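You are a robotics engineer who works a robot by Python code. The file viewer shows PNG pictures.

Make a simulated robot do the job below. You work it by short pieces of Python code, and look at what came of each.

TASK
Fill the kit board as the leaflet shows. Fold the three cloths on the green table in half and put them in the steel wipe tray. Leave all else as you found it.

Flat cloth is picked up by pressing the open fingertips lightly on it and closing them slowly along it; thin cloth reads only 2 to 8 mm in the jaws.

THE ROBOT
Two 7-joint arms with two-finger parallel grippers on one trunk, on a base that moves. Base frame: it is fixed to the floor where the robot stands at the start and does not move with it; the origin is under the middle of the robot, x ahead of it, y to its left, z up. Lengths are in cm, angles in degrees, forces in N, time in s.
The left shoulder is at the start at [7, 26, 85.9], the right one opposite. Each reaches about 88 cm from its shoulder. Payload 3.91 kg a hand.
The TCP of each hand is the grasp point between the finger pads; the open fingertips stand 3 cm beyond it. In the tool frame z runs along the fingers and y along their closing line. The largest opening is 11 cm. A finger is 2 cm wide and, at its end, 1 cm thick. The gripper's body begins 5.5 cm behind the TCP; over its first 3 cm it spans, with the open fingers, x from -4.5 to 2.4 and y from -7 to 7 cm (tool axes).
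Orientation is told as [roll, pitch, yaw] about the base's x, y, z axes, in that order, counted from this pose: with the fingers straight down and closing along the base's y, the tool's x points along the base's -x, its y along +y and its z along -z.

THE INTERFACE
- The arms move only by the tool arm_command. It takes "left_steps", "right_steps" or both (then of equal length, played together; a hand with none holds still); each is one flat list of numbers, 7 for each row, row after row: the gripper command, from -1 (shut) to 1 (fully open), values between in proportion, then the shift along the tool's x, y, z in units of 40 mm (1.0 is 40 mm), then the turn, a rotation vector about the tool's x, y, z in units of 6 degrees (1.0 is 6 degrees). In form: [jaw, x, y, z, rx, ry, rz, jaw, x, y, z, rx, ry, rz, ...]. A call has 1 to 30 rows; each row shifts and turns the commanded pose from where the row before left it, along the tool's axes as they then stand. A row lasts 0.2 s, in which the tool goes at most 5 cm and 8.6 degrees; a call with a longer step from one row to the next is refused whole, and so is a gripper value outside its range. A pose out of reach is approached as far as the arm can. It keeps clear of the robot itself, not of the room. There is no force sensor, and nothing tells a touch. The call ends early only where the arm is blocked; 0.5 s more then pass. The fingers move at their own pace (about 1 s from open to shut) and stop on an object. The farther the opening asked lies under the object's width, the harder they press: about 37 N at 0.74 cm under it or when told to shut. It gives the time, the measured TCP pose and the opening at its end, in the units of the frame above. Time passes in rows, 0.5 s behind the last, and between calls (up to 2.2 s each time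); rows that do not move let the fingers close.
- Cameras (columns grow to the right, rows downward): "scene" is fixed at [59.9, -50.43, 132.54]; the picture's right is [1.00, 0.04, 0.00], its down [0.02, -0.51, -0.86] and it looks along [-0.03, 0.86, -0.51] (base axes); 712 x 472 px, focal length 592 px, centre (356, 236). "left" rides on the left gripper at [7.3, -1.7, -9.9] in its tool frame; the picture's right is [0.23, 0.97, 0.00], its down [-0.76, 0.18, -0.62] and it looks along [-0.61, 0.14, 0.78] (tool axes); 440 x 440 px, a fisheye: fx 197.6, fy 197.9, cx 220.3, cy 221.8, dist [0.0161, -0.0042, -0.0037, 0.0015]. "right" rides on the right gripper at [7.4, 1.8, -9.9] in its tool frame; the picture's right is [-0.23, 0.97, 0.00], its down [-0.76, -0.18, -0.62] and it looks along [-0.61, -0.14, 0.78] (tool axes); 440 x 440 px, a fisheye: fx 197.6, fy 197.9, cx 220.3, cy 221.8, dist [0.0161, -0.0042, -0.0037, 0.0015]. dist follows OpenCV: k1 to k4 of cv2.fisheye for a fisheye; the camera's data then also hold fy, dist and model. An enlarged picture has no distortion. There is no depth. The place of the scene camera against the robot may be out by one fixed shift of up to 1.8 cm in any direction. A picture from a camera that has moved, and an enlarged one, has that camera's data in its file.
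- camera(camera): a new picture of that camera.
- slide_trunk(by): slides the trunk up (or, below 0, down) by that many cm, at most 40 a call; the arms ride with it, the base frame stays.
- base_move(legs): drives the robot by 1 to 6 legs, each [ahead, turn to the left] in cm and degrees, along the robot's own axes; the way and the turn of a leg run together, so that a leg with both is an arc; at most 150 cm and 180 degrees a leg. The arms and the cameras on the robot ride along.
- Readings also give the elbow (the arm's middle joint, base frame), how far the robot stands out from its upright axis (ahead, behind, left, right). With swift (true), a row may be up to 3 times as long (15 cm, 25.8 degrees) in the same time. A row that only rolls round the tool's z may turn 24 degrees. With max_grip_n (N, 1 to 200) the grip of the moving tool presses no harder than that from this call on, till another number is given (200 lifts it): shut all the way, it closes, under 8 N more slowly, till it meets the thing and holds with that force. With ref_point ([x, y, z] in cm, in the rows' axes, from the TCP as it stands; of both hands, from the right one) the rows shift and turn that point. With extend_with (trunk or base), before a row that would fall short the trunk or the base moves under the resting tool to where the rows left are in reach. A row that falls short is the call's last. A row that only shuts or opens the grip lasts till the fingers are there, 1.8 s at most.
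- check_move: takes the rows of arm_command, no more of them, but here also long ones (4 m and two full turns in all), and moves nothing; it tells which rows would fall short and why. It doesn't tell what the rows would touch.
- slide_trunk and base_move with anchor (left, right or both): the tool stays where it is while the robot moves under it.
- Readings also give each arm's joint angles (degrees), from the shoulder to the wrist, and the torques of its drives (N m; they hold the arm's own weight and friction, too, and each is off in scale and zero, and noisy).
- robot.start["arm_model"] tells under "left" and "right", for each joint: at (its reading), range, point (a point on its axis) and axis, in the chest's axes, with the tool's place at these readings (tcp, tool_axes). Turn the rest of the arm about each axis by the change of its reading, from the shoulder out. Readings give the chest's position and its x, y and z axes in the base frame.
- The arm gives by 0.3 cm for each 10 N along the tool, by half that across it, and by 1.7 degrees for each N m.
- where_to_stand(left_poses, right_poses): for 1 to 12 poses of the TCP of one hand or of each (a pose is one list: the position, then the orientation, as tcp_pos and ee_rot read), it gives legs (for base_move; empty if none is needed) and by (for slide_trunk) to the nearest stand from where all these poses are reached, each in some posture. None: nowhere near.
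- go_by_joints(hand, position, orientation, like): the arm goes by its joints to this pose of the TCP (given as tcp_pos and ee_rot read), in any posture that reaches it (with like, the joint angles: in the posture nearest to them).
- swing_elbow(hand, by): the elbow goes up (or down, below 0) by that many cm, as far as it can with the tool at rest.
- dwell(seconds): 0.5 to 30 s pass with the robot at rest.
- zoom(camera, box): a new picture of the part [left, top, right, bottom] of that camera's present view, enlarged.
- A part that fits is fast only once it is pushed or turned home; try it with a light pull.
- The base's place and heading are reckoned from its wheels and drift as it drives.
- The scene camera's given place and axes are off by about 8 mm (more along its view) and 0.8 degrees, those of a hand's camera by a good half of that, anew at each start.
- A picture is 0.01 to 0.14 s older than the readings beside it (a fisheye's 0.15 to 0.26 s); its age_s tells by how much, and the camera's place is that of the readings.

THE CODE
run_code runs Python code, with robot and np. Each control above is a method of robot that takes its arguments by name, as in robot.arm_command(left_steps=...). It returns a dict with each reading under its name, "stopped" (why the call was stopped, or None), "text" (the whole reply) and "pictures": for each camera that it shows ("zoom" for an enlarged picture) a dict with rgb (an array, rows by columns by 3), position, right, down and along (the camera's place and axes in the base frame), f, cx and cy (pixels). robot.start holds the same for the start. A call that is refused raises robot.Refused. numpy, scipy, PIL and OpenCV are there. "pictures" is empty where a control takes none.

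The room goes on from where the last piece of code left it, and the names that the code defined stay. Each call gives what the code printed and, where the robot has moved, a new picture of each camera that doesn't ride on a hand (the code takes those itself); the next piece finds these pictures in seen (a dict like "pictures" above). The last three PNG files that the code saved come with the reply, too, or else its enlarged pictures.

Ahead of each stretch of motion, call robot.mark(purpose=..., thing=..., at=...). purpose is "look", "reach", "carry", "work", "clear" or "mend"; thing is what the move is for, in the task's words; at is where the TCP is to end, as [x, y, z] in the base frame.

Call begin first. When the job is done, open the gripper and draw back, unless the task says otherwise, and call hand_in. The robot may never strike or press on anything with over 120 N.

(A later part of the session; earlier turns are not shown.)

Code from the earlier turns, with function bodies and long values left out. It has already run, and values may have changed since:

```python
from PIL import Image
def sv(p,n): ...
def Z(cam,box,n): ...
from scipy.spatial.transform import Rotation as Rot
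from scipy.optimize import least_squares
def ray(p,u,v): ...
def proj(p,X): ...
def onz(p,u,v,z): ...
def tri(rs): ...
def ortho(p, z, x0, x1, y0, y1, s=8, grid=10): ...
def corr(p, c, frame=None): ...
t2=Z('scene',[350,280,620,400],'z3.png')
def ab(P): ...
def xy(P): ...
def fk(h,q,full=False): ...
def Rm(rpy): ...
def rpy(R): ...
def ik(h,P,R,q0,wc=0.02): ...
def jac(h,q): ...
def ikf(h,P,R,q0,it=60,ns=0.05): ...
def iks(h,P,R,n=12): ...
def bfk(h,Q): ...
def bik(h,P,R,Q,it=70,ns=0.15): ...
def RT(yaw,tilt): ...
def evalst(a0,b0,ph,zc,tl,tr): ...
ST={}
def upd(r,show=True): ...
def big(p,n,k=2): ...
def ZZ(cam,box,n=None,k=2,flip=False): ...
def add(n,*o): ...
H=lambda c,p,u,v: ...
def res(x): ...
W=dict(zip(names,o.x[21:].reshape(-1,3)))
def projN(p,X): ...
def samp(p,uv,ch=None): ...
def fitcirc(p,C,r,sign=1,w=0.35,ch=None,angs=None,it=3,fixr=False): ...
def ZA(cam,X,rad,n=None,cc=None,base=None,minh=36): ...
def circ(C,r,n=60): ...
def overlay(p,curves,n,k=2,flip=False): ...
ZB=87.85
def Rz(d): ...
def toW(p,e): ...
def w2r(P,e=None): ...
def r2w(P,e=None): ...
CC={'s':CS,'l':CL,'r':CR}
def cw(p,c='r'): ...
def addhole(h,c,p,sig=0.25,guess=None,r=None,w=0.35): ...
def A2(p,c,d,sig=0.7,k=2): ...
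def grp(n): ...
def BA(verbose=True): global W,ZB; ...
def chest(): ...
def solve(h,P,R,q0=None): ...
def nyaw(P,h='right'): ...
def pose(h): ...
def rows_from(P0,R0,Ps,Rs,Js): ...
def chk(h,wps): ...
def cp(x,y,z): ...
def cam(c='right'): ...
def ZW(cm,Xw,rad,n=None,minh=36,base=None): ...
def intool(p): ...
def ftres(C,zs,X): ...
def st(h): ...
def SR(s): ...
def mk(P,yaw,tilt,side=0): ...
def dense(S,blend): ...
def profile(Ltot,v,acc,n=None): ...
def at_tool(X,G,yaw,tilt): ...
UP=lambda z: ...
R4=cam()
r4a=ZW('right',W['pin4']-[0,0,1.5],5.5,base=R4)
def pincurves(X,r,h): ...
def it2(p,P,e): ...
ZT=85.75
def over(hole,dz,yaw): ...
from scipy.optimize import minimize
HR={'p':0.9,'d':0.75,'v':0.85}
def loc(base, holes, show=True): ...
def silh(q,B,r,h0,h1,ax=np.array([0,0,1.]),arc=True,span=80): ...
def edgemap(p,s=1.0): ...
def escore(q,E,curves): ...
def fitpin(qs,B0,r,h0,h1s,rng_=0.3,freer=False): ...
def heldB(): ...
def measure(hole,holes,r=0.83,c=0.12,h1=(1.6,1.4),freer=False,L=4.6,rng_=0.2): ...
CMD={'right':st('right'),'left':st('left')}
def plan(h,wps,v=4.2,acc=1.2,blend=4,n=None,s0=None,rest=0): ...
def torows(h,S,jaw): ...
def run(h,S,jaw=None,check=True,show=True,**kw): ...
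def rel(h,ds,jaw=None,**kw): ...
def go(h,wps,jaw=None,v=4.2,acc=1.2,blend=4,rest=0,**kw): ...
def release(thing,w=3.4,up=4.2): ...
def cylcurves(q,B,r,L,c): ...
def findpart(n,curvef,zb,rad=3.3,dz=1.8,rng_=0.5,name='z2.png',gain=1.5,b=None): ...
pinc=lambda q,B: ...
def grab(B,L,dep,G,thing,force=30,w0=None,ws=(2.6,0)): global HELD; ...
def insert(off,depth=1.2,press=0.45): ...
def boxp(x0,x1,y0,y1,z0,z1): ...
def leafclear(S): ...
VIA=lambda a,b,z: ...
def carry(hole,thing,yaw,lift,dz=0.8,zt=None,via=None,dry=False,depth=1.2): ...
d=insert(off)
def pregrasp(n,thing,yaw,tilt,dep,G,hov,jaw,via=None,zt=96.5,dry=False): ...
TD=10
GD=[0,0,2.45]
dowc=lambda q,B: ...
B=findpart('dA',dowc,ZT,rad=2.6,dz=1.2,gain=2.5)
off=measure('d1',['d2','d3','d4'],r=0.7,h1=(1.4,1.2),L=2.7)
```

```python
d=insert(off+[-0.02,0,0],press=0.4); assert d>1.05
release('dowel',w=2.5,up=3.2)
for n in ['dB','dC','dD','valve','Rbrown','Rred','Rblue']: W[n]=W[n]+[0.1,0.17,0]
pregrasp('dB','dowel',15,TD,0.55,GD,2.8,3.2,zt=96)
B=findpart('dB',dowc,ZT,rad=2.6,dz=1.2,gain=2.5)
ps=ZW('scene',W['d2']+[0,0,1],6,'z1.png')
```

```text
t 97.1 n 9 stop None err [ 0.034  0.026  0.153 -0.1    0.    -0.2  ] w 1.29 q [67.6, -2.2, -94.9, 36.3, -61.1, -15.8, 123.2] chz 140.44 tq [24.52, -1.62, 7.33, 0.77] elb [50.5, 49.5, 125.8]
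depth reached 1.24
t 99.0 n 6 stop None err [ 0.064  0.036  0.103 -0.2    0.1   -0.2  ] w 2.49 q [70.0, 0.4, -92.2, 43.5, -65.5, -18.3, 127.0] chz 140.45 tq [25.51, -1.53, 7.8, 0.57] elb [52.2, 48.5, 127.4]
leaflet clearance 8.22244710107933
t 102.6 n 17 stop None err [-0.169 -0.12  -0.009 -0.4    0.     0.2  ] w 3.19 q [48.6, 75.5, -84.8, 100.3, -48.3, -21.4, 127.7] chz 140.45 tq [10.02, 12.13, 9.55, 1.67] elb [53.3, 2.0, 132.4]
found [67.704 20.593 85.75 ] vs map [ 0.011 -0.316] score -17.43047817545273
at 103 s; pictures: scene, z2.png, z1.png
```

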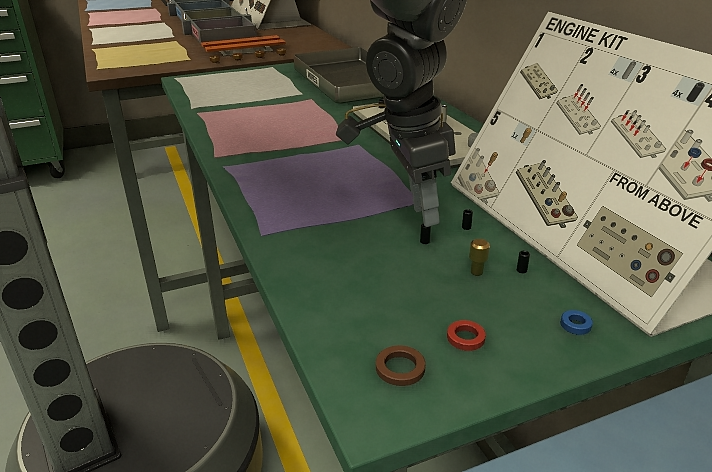

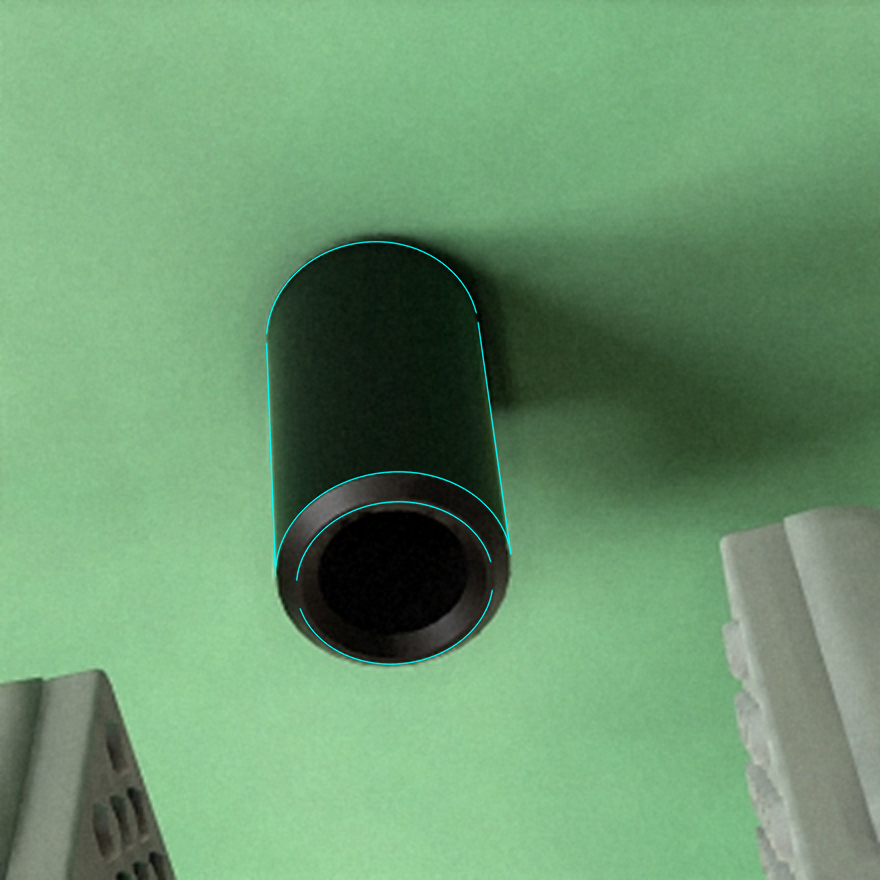

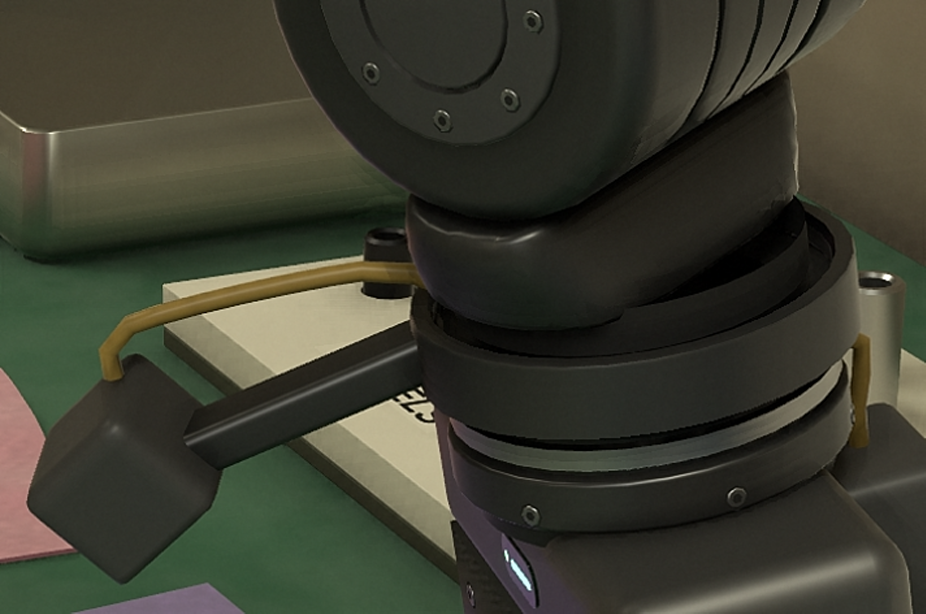

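```python
grab(B,2.8,0.55,GD,'dowel',ws=(2.2,0))
assert 1.15<ST['right_width']<1.5
carry('d2','dowel',36,5.5)
off=measure('d2',['d3','d4','v'],r=0.7,h1=(1.4,1.2),L=2.7)
```

```text
t 104.9 n 5 stop None err [-0.2   -0.038  0.009 -0.4    0.     0.3  ] w 1.28 q [45.8, 73.2, -85.5, 96.1, -44.2, -21.1, 125.1] chz 140.44 tq [10.06, 12.54, 8.69, 0.79] elb [53.4, 2.8, 130.9]
bot [ 0.385 -0.112  4.684]
leaflet clearance 7.720519137236576
t 109.0 n 19 stop None err [-0.018  0.015  0.102 -0.5   -0.1    0.   ] w 1.28 q [67.6, 7.9, -88.8, 51.5, -66.1, -22.2, 128.2] chz 140.54 tq [24.52, -0.86, 8.51, 1.86] elb [54.6, 44.2, 126.2]
loc [-0.104 -0.114  0.023 -0.    -0.046  0.008] res cm 0.0036059159058510204 [np.float64(0.762), np.float64(0.766), np.float64(0.863)]
scene hole [-0.003 -0.031  0.   ] (np.float64(0.7528672046005176), 0.0174172290601301, 0.6777777777777778)
fit [63.394 68.933 88.506  0.743] -27.032555059753264 vs held [-0.024 -0.114  0.026] offset [-0.006 -0.026  0.927]
at 109 s; pictures: scene, z1.png
```

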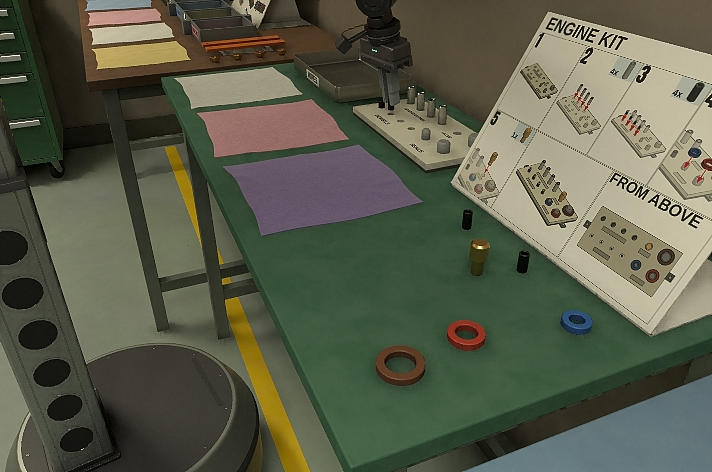

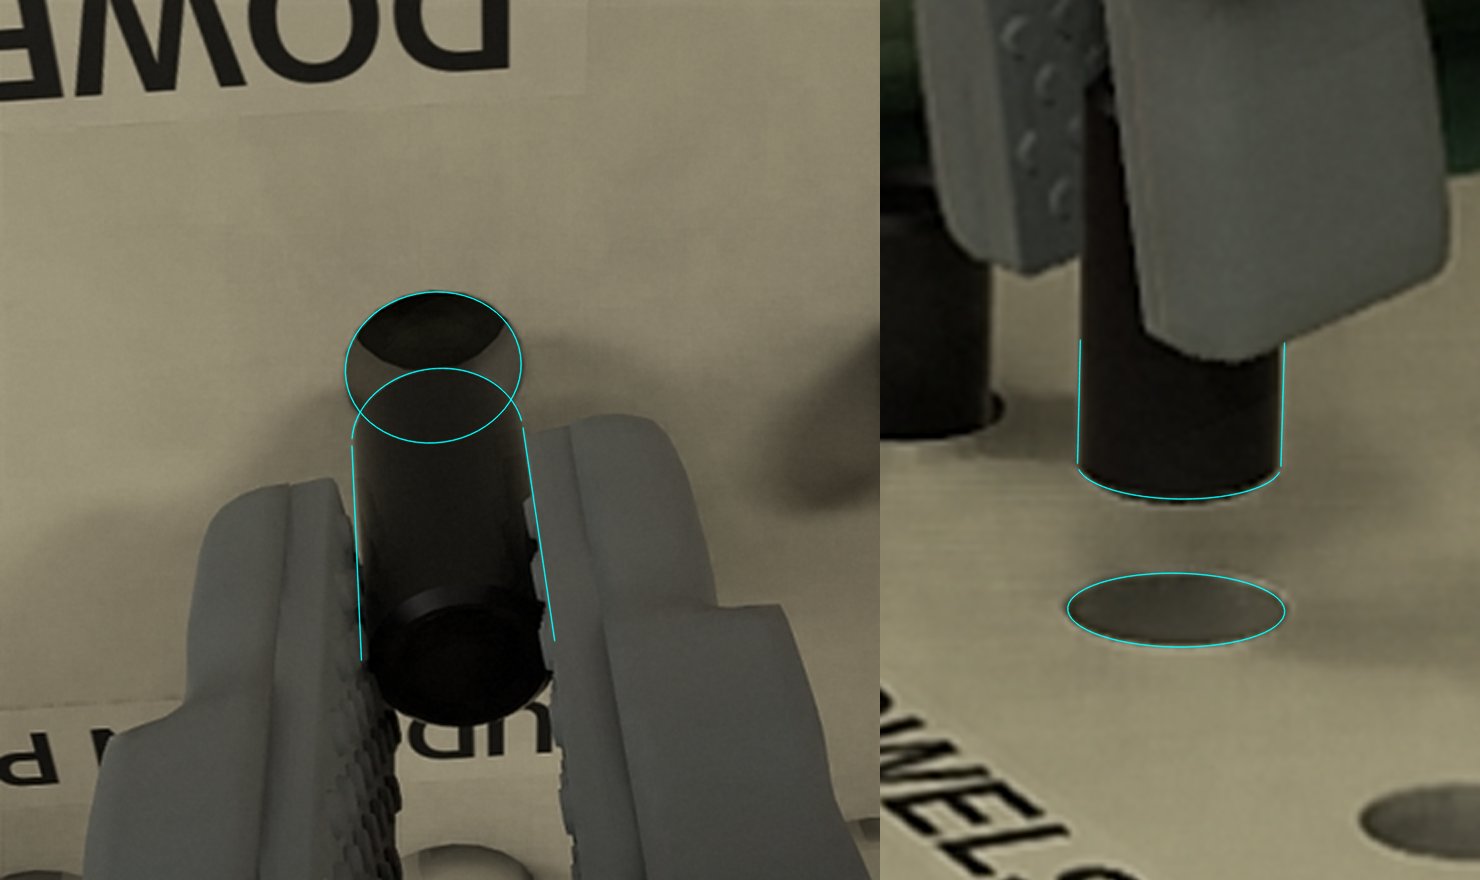

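```python
d=insert(off,press=0.4); assert d>1.05
release('dowel',w=2.5,up=3.2)
for n in ['dC','dD','valve','Rbrown','Rred','Rblue']: W[n]=W[n]+[0.0,-0.15,0]
pregrasp('dC','dowel',20,TD,0.55,GD,2.8,3.2,zt=95.5,via=(78,12))
B=findpart('dC',dowc,ZT,rad=2.6,dz=1.2,gain=2.5)
```

```text
t 111.1 n 9 stop None err [ 0.036 -0.001  0.209 -0.5   -0.1    0.   ] w 1.28 q [65.9, 6.4, -89.6, 47.0, -63.1, -21.5, 125.0] chz 140.54 tq [22.88, -0.86, 7.98, 1.41] elb [53.7, 44.8, 125.1]
depth reached 1.19
t 113.3 n 6 stop None err [ 0.006 -0.021  0.129 -0.5   -0.1    0.   ] w 2.48 q [68.0, 8.5, -87.2, 52.9, -67.9, -23.2, 128.9] chz 140.54 tq [25.01, -0.73, 8.54, 1.49] elb [54.9, 44.0, 126.5]
leaflet clearance 4.595071553077921
t 116.6 n 16 stop None err [-0.151 -0.084 -0.063 -0.1    0.     0.5  ] w 3.18 q [53.9, 66.9, -82.8, 85.5, -53.2, -15.7, 118.0] chz 140.53 tq [14.1, 9.86, 9.4, 0.99] elb [56.0, 6.7, 130.4]
found [74.134 24.807 85.75 ] vs map [ 0.104 -0.104] score -17.62423555320162
at 117 s; pictures: scene, z2.png
```

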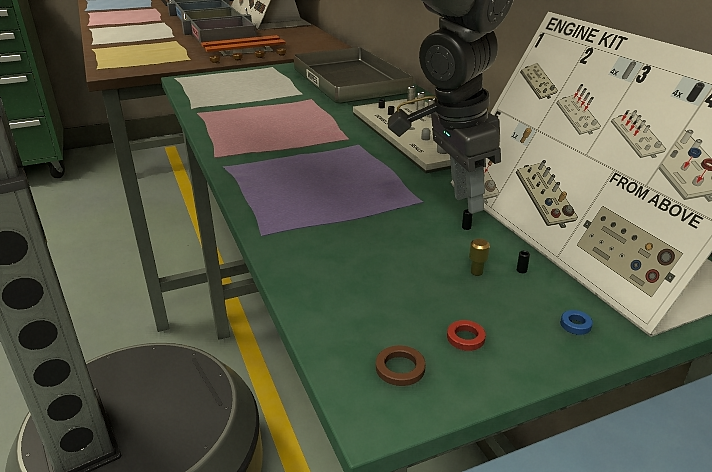

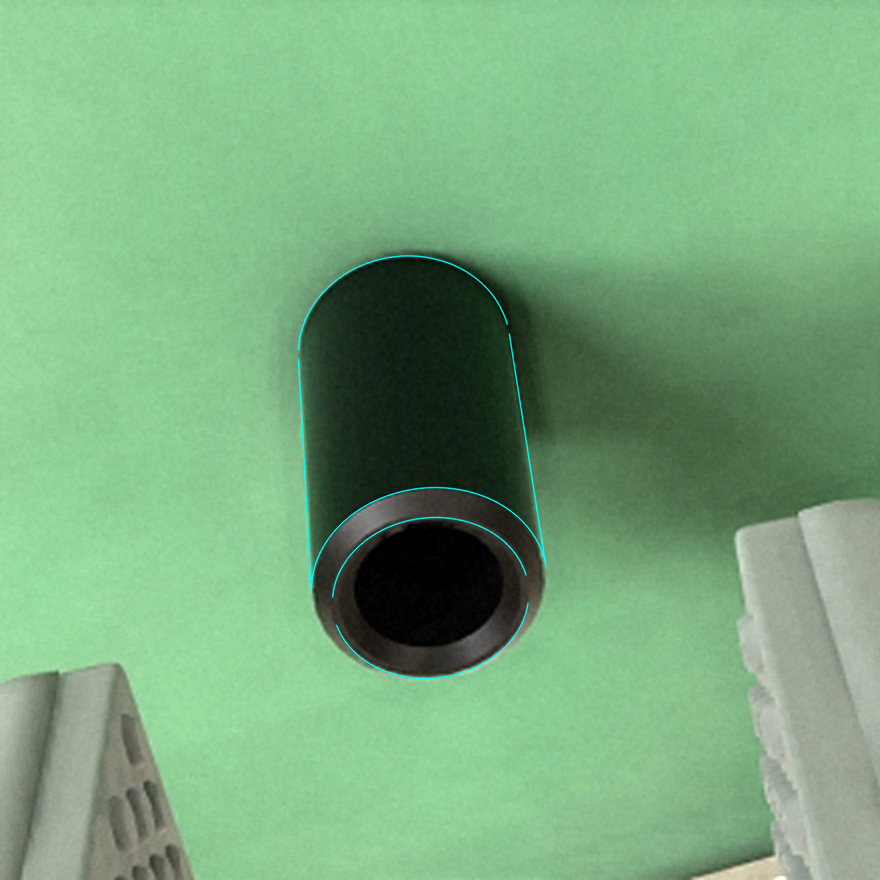

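```python
grab(B,2.8,0.55,GD,'dowel',ws=(2.2,0))
assert 1.15<ST['right_width']<1.5
carry('d3','dowel',34,5.5,via=(78,12))
off=measure('d3',['d4','v'],r=0.7,h1=(1.4,1.2),L=2.7)
```

```text
t 118.7 n 5 stop None err [-0.187 -0.055 -0.086 -0.1   -0.1    0.4  ] w 1.28 q [53.3, 64.5, -86.4, 81.2, -48.9, -14.5, 116.5] chz 140.51 tq [14.53, 9.96, 9.52, 0.56] elb [56.3, 7.8, 129.3]
bot [ 0.356 -0.072  4.648]
leaflet clearance 4.836642355694486
t 122.2 n 17 stop None err [ 0.008 -0.004  0.112 -0.3    0.1    0.2  ] w 1.28 q [66.9, 15.2, -87.8, 59.3, -66.6, -23.5, 130.1] chz 140.44 tq [24.16, 0.88, 8.88, 2.02] elb [56.8, 39.9, 125.9]
loc [-0.094 -0.126  0.009 -0.017 -0.007  0.02 ] res cm 0.0007716017682781741 [np.float64(0.766), np.float64(0.866)]
scene hole [-0.009 -0.009  0.   ] (np.float64(0.7683096288454356), 0.011210837984817923, 0.8)
fit [65.391 64.792 88.503  0.789] -26.908324569975594 vs held [-0.002 -0.11   0.011] offset [ 0.051 -0.013  0.924]
at 122 s; pictures: scene, z1.png
```

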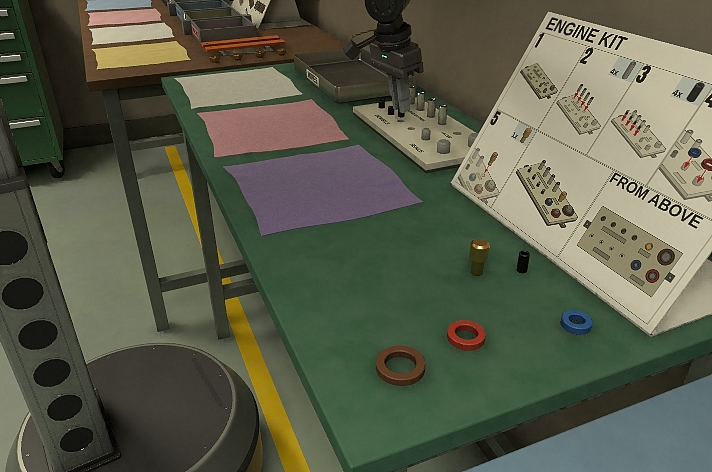

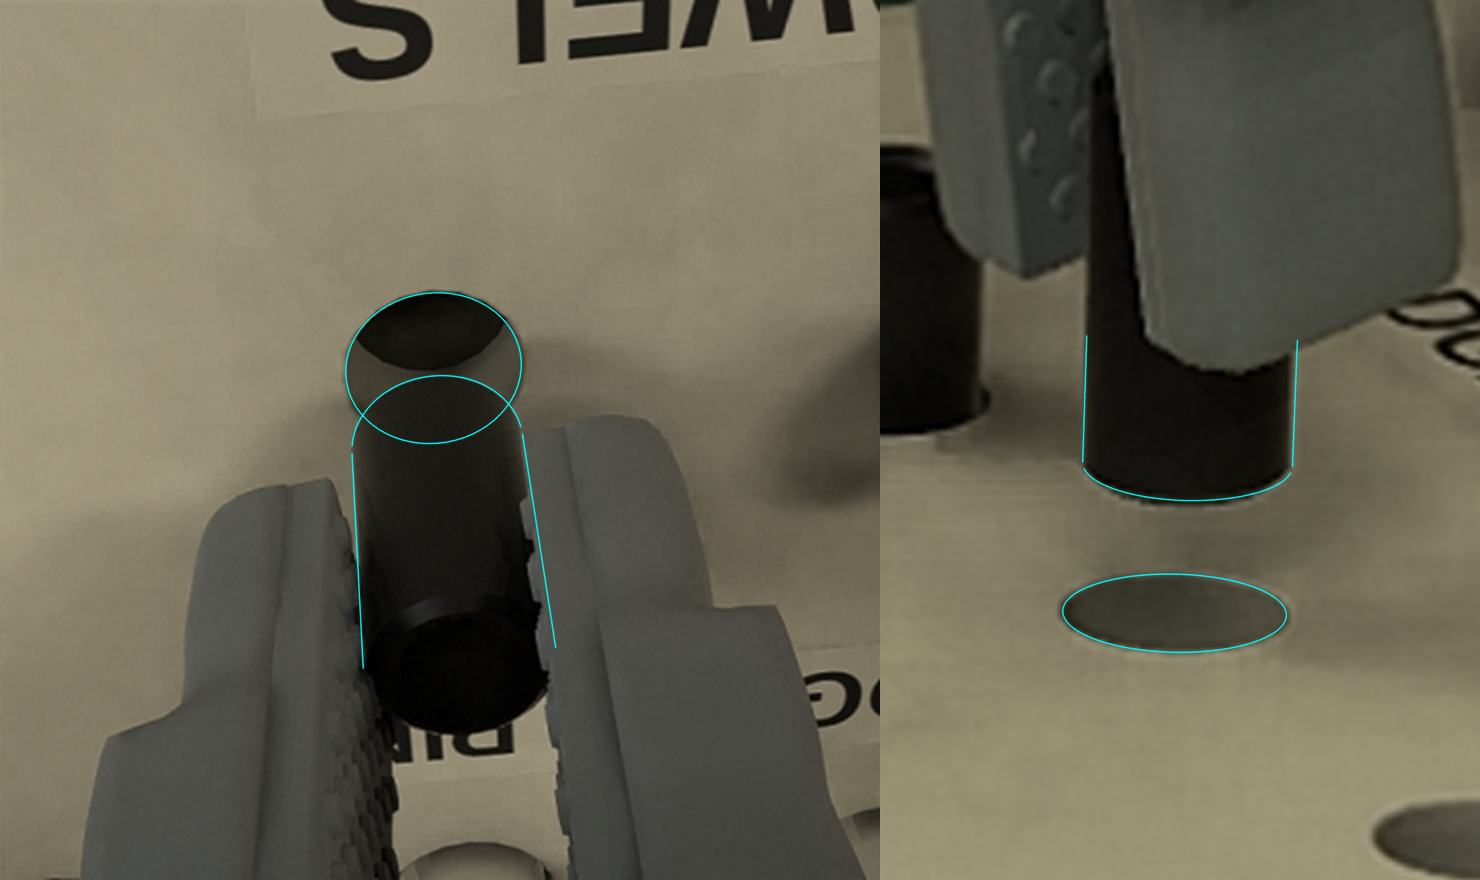

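```python
d=insert(off,press=0.4); assert d>1.05
release('dowel',w=2.5,up=3.2)
for n in ['dD','valve','Rbrown','Rred','Rblue']: W[n]=W[n]+[0.05,-0.08,0]
pregrasp('dD','dowel',18,TD,0.55,GD,2.8,3.2,zt=96,via=(78,12))
B=findpart('dD',dowc,ZT,rad=2.6,dz=1.2,gain=2.5)
b=cam(); big(b,'z1.png')
```

```text
t 124.4 n 9 stop None err [ 0.029  0.023  0.196 -0.3    0.1    0.2  ] w 1.28 q [65.1, 13.9, -88.4, 55.6, -63.6, -23.2, 127.2] chz 140.44 tq [22.99, 0.17, 8.14, 1.31] elb [56.1, 40.4, 124.8]
depth reached 1.22
t 126.4 n 6 stop None err [-0.021 -0.067  0.076 -0.4    0.2    0.2  ] w 2.48 q [67.9, 15.7, -88.3, 61.3, -67.5, -23.2, 132.0] chz 140.49 tq [24.41, 0.34, 9.24, 1.52] elb [57.2, 39.7, 126.6]
leaflet clearance 4.128443021371662
t 130.2 n 18 stop None err [-0.243 -0.101 -0.104 -0.3    0.1    0.   ] w 3.18 q [54.7, 69.9, -86.1, 65.7, -48.6, -1.2, 103.2] chz 140.55 tq [12.86, 12.27, 9.3, -1.06] elb [55.4, 5.1, 131.5]
found [79.974 14.118 85.75 ] vs map [0.062 0.278] score -17.257836021082095
at 130 s; pictures: scene, z2.png, z1.png
```

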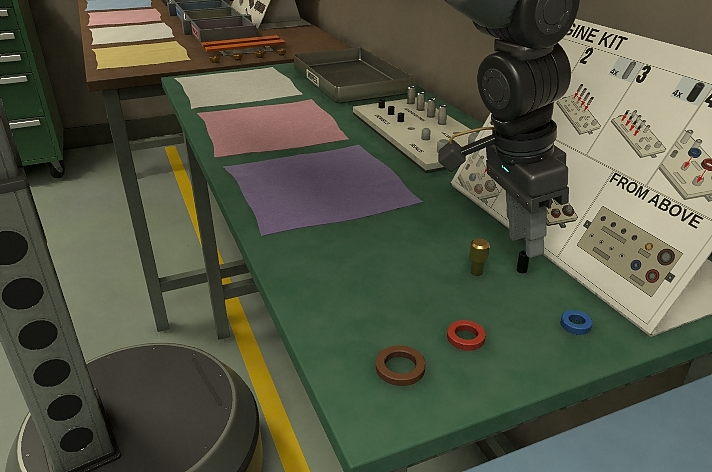

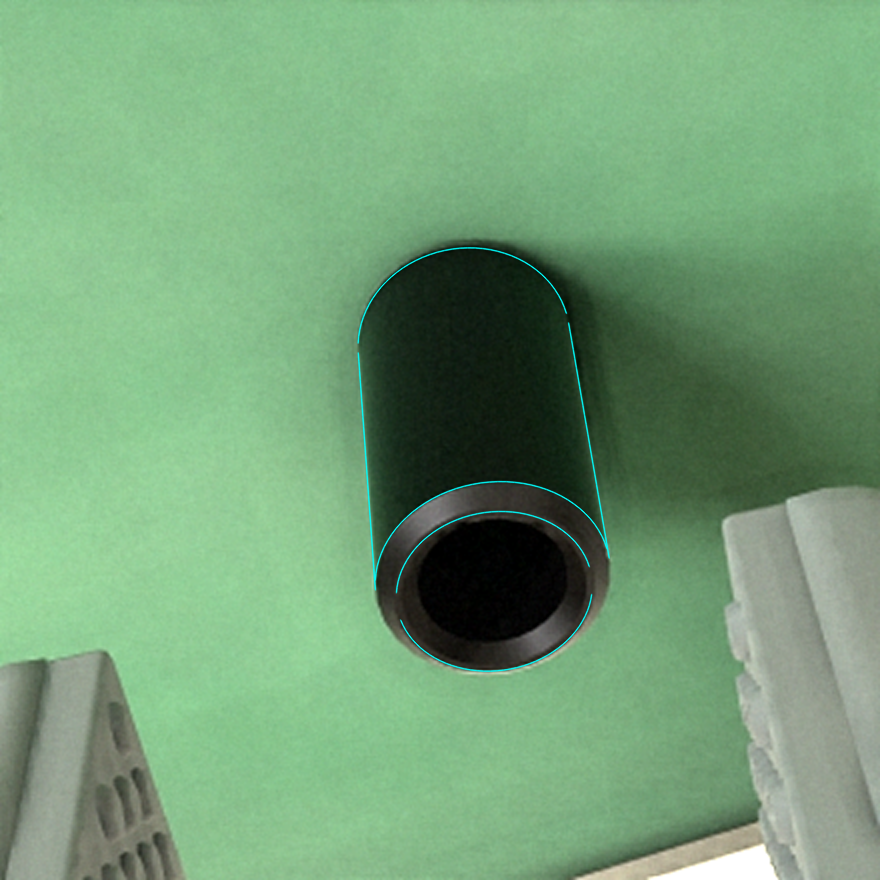

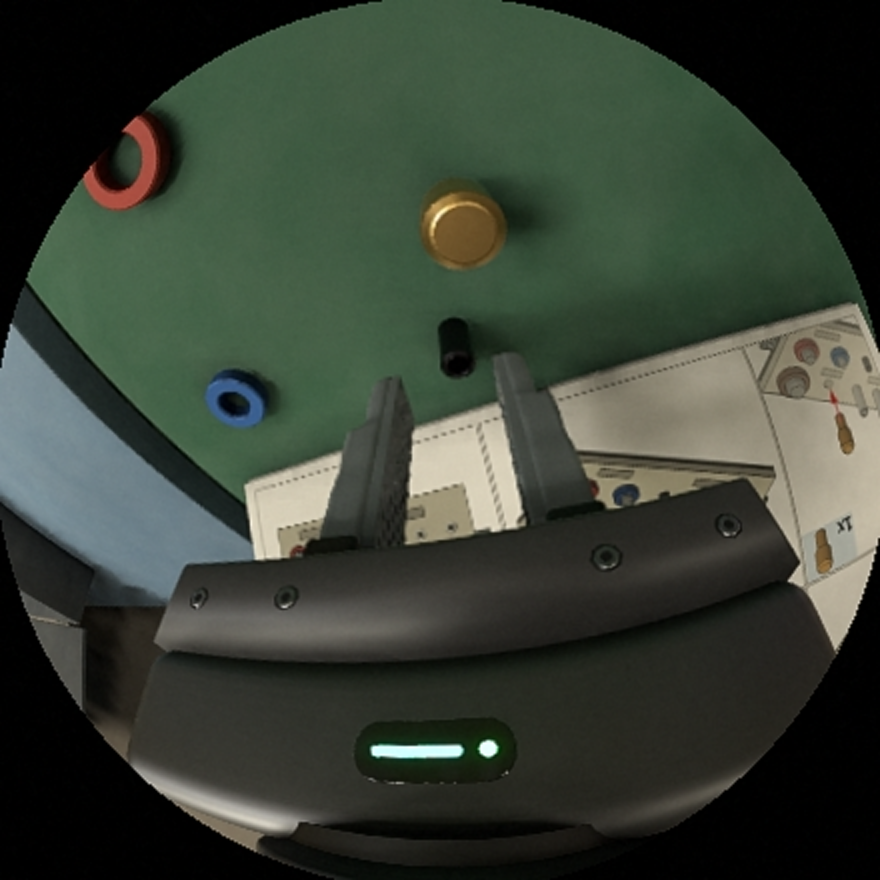

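```python
def loc(base,holes,show=True):
    L=[]
    for h in holes:
        part=h.endswith('*'); h=h.rstrip('*')
        p=ZW('right',W[h],2.2,base=base,minh=20); q=cw(p); v=q['position']-W[h]; a0=np.degrees(np.arctan2(v[1],v[0]))
        f=fitcirc(q,[W[h][0],W[h][1],ZB],HR[h[0]]+0.015,w=0.3 if part else 0.45,angs=a0+np.arange(-95,96,3) if part else None,fixr=part)
        if f is None or f[3]<0.6 or abs(f[1]-HR[h[0]])>0.05: print('skip',h,f); continue
        L.append((q,h,projN(q,f[0]),f))
    def ap(q,x):
        q=dict(q); R=Rot.from_rotvec(np.radians(x[3:])).as_matrix(); q['position']=q['position']+x[:3]
        for k in('right','down','along'): q[k]=R@q[k]
        return q
    def res(x): return np.concatenate([(onz(ap(q,x),*uv,ZB)-W[h])[:2]/0.012 for q,h,uv,f in L]+[(x[:3]-[-0.1,-0.11,-0.02])/[0.1,0.1,0.06],x[3:]/0.1])
    o=least_squares(res,np.zeros(6),loss='soft_l1')
    if show: print('loc',o.x,'res cm',np.abs(o.fun[:-6]).max()*0.012 if L else None,[round(l[3][1],3) for l in L])
    return lambda p: ap(cw(p),o.x)
grab(B,2.8,0.55,GD,'dowel',ws=(2.2,0))
assert 1.15<ST['right_width']<1.5
carry('d4','dowel',32,5.5,via=(78,12))
off=measure('d4',['d4*','v'],r=0.7,h1=(1.4,1.2),L=2.7)
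```

```text
t 132.2 n 5 stop None err [-0.243 -0.121 -0.106 -0.3    0.1    0.   ] w 1.29 q [52.2, 66.4, -86.3, 60.4, -45.8, 0.1, 101.9] chz 140.55 tq [13.59, 12.82, 8.68, -0.54] elb [55.8, 6.7, 129.7]
bot [0.389 0.019 4.664]
leaflet clearance 4.1943656147719945
t 136.3 n 19 stop None err [-0.075 -0.002  0.08  -0.5    0.2    0.   ] w 1.29 q [66.5, 21.5, -87.7, 65.0, -66.6, -23.8, 131.7] chz 140.4 tq [23.67, 2.2, 9.64, 2.09] elb [58.3, 36.0, 126.0]
loc [-0.109 -0.103 -0.015 -0.003 -0.021  0.045] res cm 0.003434213716879242 [0.765, np.float64(0.866)]
scene hole [-0.006 -0.017  0.   ] (np.float64(0.7567731825437075), 0.013827116621795088, 0.7444444444444445)
fit [67.101 60.536 88.459  0.719] -25.30935302565422 vs held [-0.151 -0.181 -0.001] offset [-0.177 -0.101  0.88 ]
at 136 s; pictures: scene, z1.png
```

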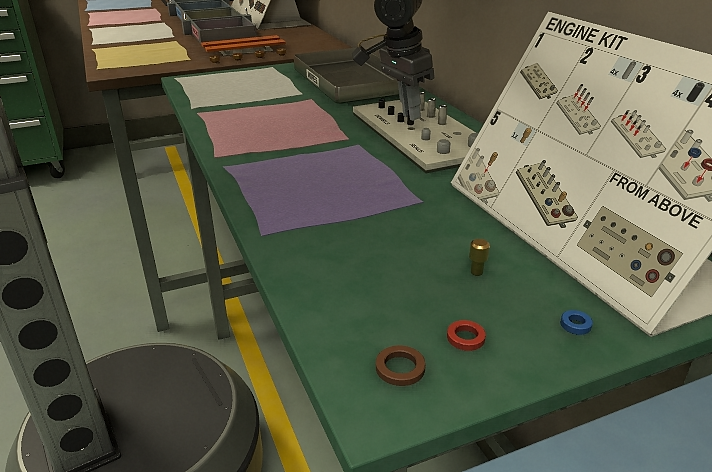

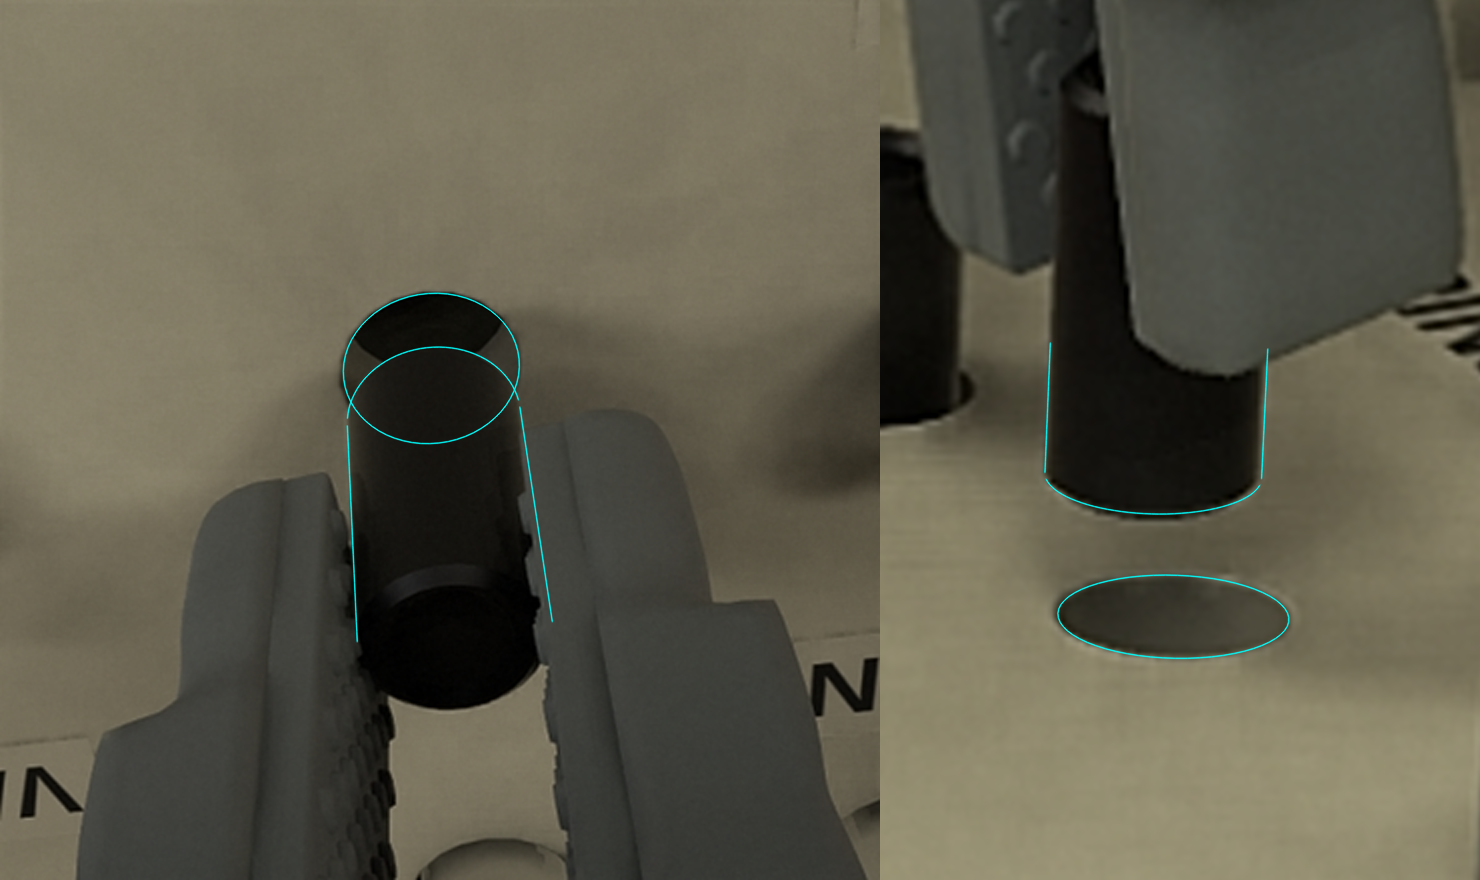

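```python
d=insert(off,press=0.4); assert d>1.05
bP=cam(); FP=loc(bP,['v'])
pp={n:ZW('right',W[n]-[0,0,1],2.6,base=bP,minh=20) for n in('Pblue','Pred','Pbrown')}
release('dowel',w=2.5,up=3.2)
q=dict(R4); q['tcp']=r4a['tcp']; q=corr(intool(q),CC['r'])
for uv in [(185,562),(750,476),(155,640),(803,565),(160,655),(795,578),(128,760),(835,650)]:
    o_,d_=ray(q,uv[0]/2,uv[1]/2); print(uv,o_+d_*(2.4-o_[0])/d_[0])
ps=ZW('scene',W['Pblue']-[0,0,1],5,'z1.png')
Image.fromarray(np.hstack([p['rgb'] for p in pp.values()])).save('z2.png')
```

```text
t 138.3 n 9 stop None err [-0.042  0.016  0.16  -0.5    0.2    0.1  ] w 1.29 q [64.8, 20.2, -88.3, 60.9, -63.3, -23.4, 128.5] chz 140.39 tq [22.19, 2.53, 8.52, 1.47] elb [57.7, 36.6, 124.9]
depth reached 1.22
loc [-0.099 -0.063 -0.018  0.009 -0.002  0.013] res cm 0.0006118724660524322 [np.float64(0.857)]
t 140.1 n 6 stop None err [-0.032 -0.054  0.08   0.     0.3    0.1  ] w 2.49 q [67.0, 21.9, -86.4, 65.9, -68.1, -24.1, 131.5] chz 140.4 tq [23.93, 1.7, 9.83, 1.4] elb [58.6, 35.8, 126.4]
(185, 562) [ 2.4   -5.288 -5.525]
(750, 476) [ 2.4    5.295 -5.573]
(155, 640) [ 2.4   -5.214 -7.345]
(803, 565) [ 2.4    5.227 -7.416]
(160, 655) [ 2.4   -4.917 -7.623]
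(795, 578) [ 2.4    4.974 -7.552]
(128, 760) [ 2.4   -4.939 -9.662]
(835, 650) [ 2.4    5.062 -8.767]
at 140 s; pictures: scene, z1.png, z2.png
```

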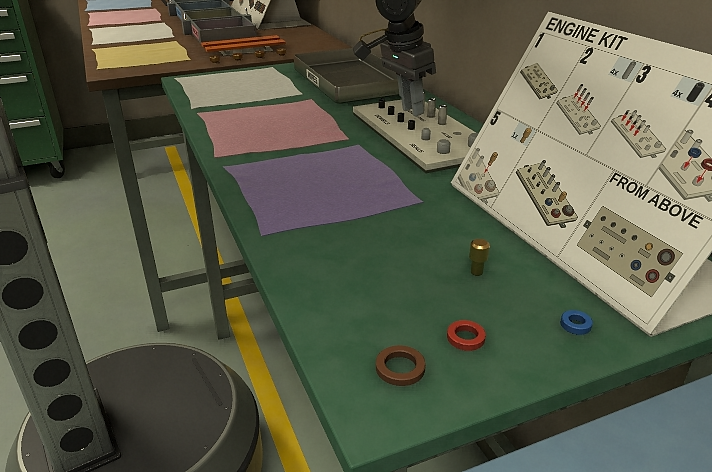

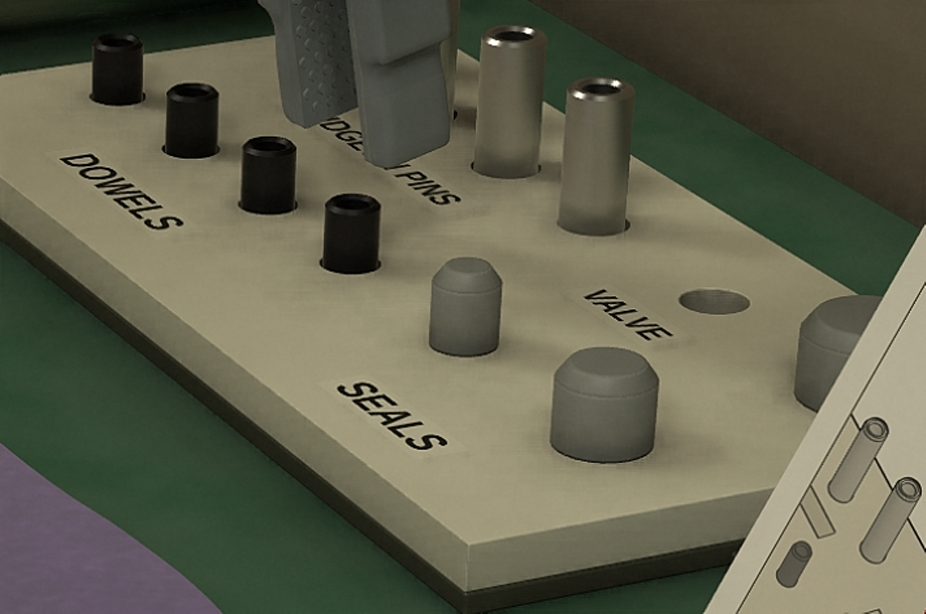

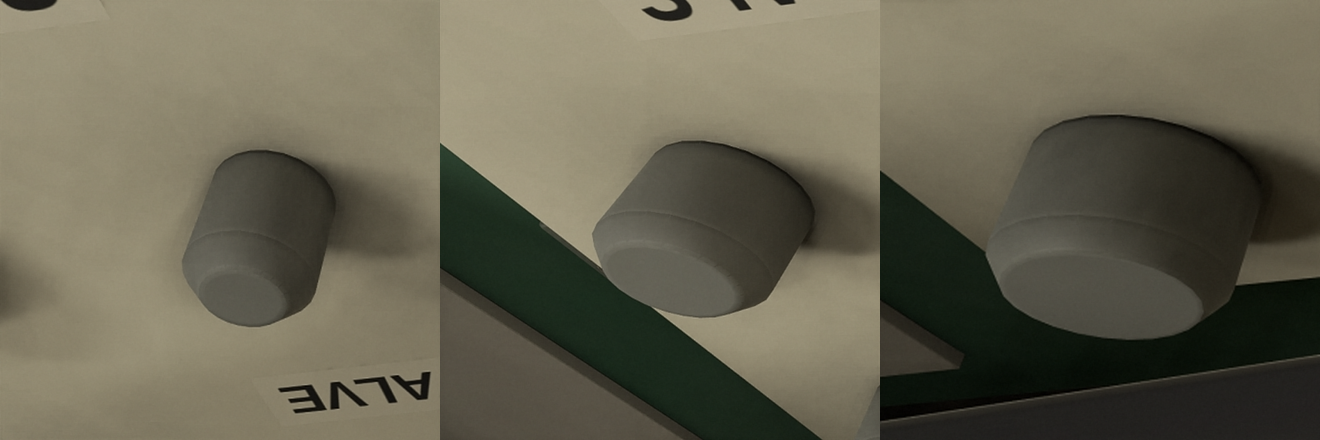

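```python
def postcurves(q,B,r,h1,h2,r2):
    B=np.array(B,float); v=q['position']-B; a0=np.arctan2(v[1],v[0]); A=a0+np.radians(np.linspace(-75,75,41)); U=np.stack([np.cos(A),np.sin(A),0*A],1)
    return silh(q,B,r,0,h1)+[B+[0,0,h1]+r*U,B+[0,0,h2]-r2*U,B+[0,0,h2]+r2*U]
def nm(f,x,step=0.04): return minimize(f,x,method='Nelder-Mead',options=dict(initial_simplex=x+np.vstack([np.zeros(len(x)),np.eye(len(x))*step]),xatol=0.002,fatol=1e-3,maxiter=1500)).x
POST={}; ims=[]; qs=cw(ps,'s')
for n,r0 in(('Pblue',0.88),('Pred',1.25),('Pbrown',1.68)):
    qh=FP(pp[n]); qq=[qh]+([qs] if n!='Pbrown' else []); c0=W[n][:2] if n!='Pbrown' else xy([ab(W['v'])[0],ab(W['Pred'])[1]])
    x=np.r_[c0,r0,1.6,2.1,r0-0.35]
    for s in(4,2,1):
        E=[edgemap(q,s) for q in qq]; x=nm(lambda x:-sum(escore(q,e,postcurves(q,[x[0],x[1],ZB],*x[2:])) for q,e in zip(qq,E)),x)
    POST[n]=x; print(n,x,ab(x[:2]),x[:2]-W[n][:2]); ims.append(overlay(qh,postcurves(qh,[x[0],x[1],ZB],*x[2:]),None,k=1))
Image.fromarray(np.hstack(ims)).save('z1.png')
overlay(qs,sum([postcurves(qs,[x[0],x[1],ZB],*x[2:]) for x in POST.values()],[]),'z2.png',k=1.5)
def ringcurves(q,B,ro,ri,t,c=0.06):
    B=np.array(B,float); v=q['position']-B; a0=np.arctan2(v[1],v[0]); A=a0+np.radians(np.linspace(-80,80,41)); U=np.stack([np.cos(A),np.sin(A),0*A],1)
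    return [B+[0,0,c]+ro*U,B+[0,0,t-c]-ro*U,B+[0,0,t]+ri*U,B+[0,0,t]-ri*U,B+[0,0,t-c]+ro*U]
RING={}; q=cw(t2,'s'); E={s:edgemap(q,s) for s in(3,1)}
for n,ro,ri in(('Rblue',1.85,0.95),('Rred',2.2,1.33),('Rbrown',2.65,1.75)):
    x=np.r_[W[n][:2]-[0.2,-0.3],ro,ri,0.9]
    for s in(3,1): x=nm(lambda x:-escore(q,E[s],ringcurves(q,[x[0],x[1],ZT],*x[2:])),x)
    RING[n]=x; print(n,x,W[n])
overlay(q,sum([ringcurves(q,[x[0],x[1],ZT],*x[2:]) for x in RING.values()],[]),'z3.png',k=1.5)
```

```text
Pblue [69.788 55.321  0.831  1.686  2.021  0.537] [86.52  21.097] [0.108 0.182]
Pred [72.572 49.354  1.182  1.618  2.019  0.884] [86.556 14.513] [0.122 0.083]
Pbrown [78.929 52.305  1.586  1.661  1.994  1.28 ] [93.564 14.537] [0.161 0.098]
Rblue [83.72   3.233  1.675  0.892  0.924] [83.922  2.864 86.643]
Rred [70.875  0.631  2.082  1.244  0.894] [71.087  0.22  86.65 ]
Rbrown [63.423 -4.367  2.57   1.638  0.918] [63.632 -4.803 86.685]
at 140 s; pictures: z1.png, z2.png, z3.png
```

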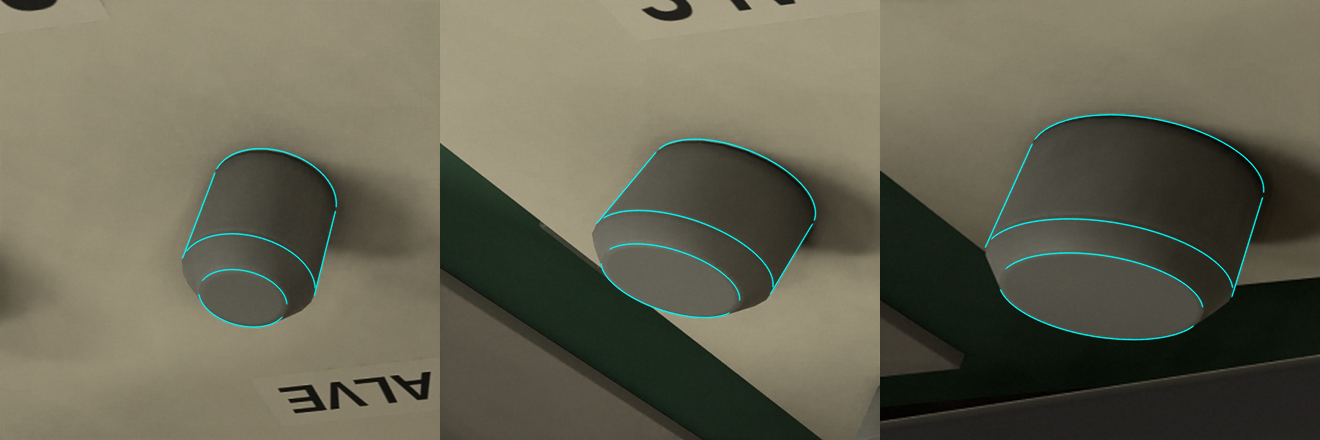

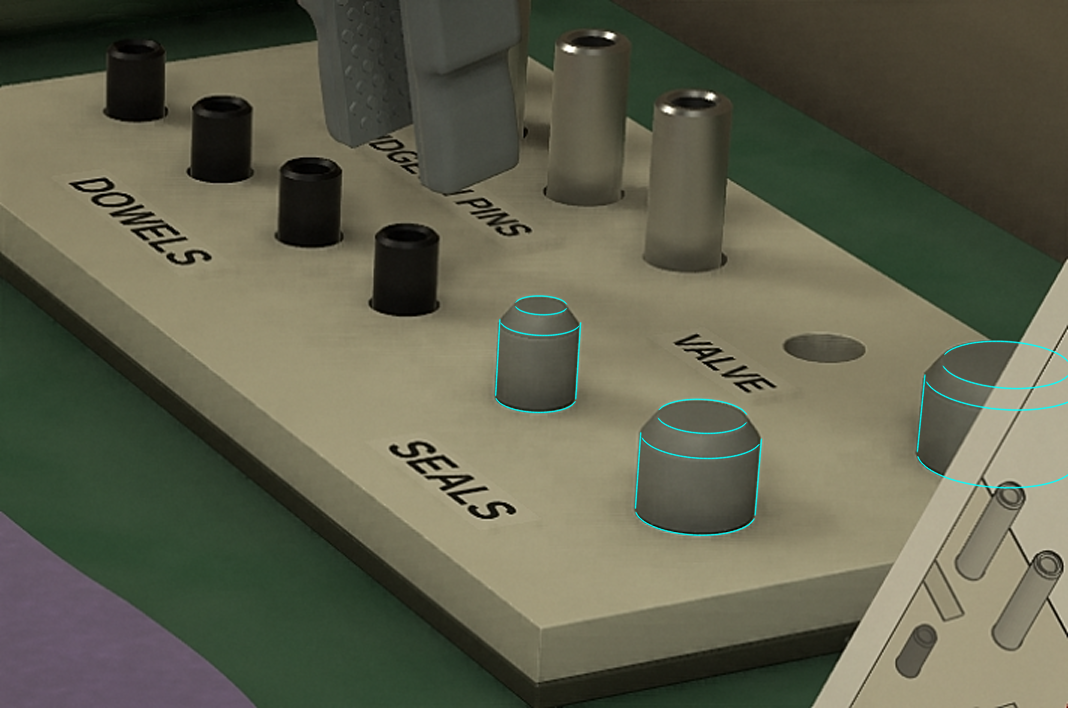

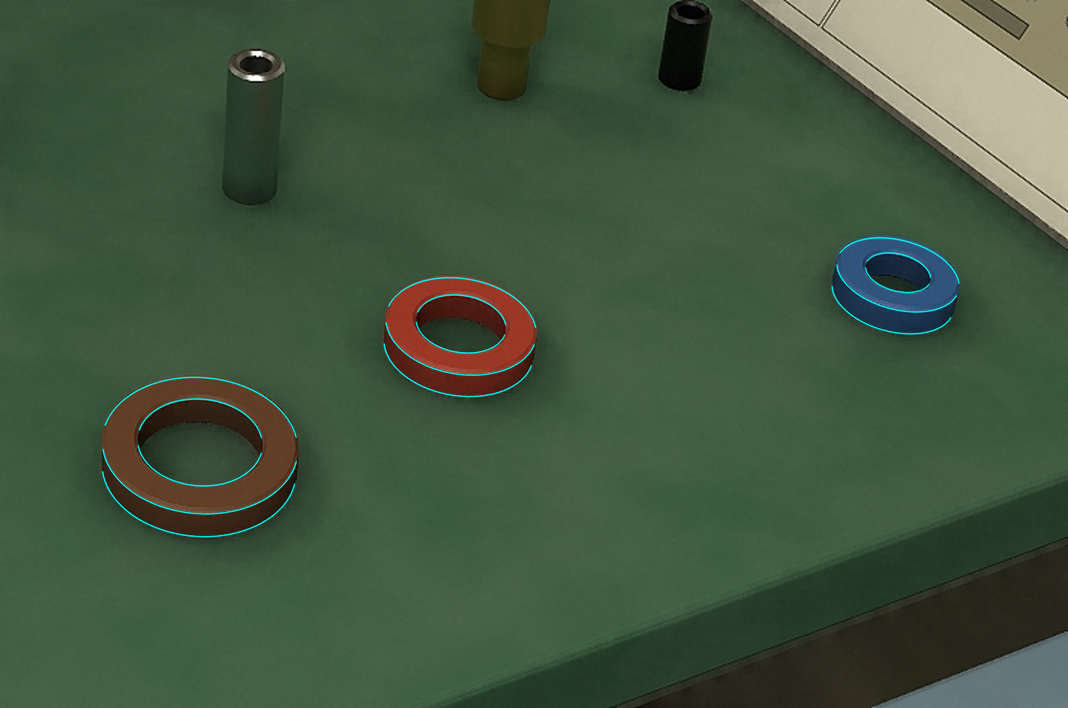

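```python
HAND=np.vstack([boxp(-1,1,-4.5,4.5,-5.5,3),boxp(-4.5,2.4,-5.6,5.6,-8.5,-5.5),boxp(-6.5,4,-5.6,5.6,-13,-8.5),boxp(-5.5,5.5,-5.5,5.5,-25,-13),boxp(5,11,-1,5,-14,-7)])
for n,x in POST.items(): W[n]=np.array([x[0],x[1],ZB])
for n,x in RING.items(): W[n]=np.array([x[0]+0.1,x[1]-0.25,ZT+0.9])
TR=8; GR=[0,0,3]
pregrasp('Rbrown','brown seal',2,TR,0.65,GR,3.0,7.0,zt=95.5)
rc=lambda n:(lambda q,B:ringcurves(q,B,RING[n][2],RING[n][3],0.9))
B=findpart('Rbrown',rc('Rbrown'),ZT,rad=4.5,dz=0.4)
```

```text
leaflet clearance 6.741456476737228
t 144.3 n 20 stop None err [-0.328 -0.083 -0.151 -0.3   -0.2    0.3  ] w 7.03 q [31.2, 92.1, -96.6, 85.1, -17.9, 2.6, 120.9] chz 140.54 tq [3.31, 19.04, 6.1, -1.81] elb [47.1, -4.9, 138.9]
found [63.426 -4.917 85.75 ] vs map [-0.097 -0.3  ] score -14.64282773933862
at 144 s; pictures: scene, z2.png
```

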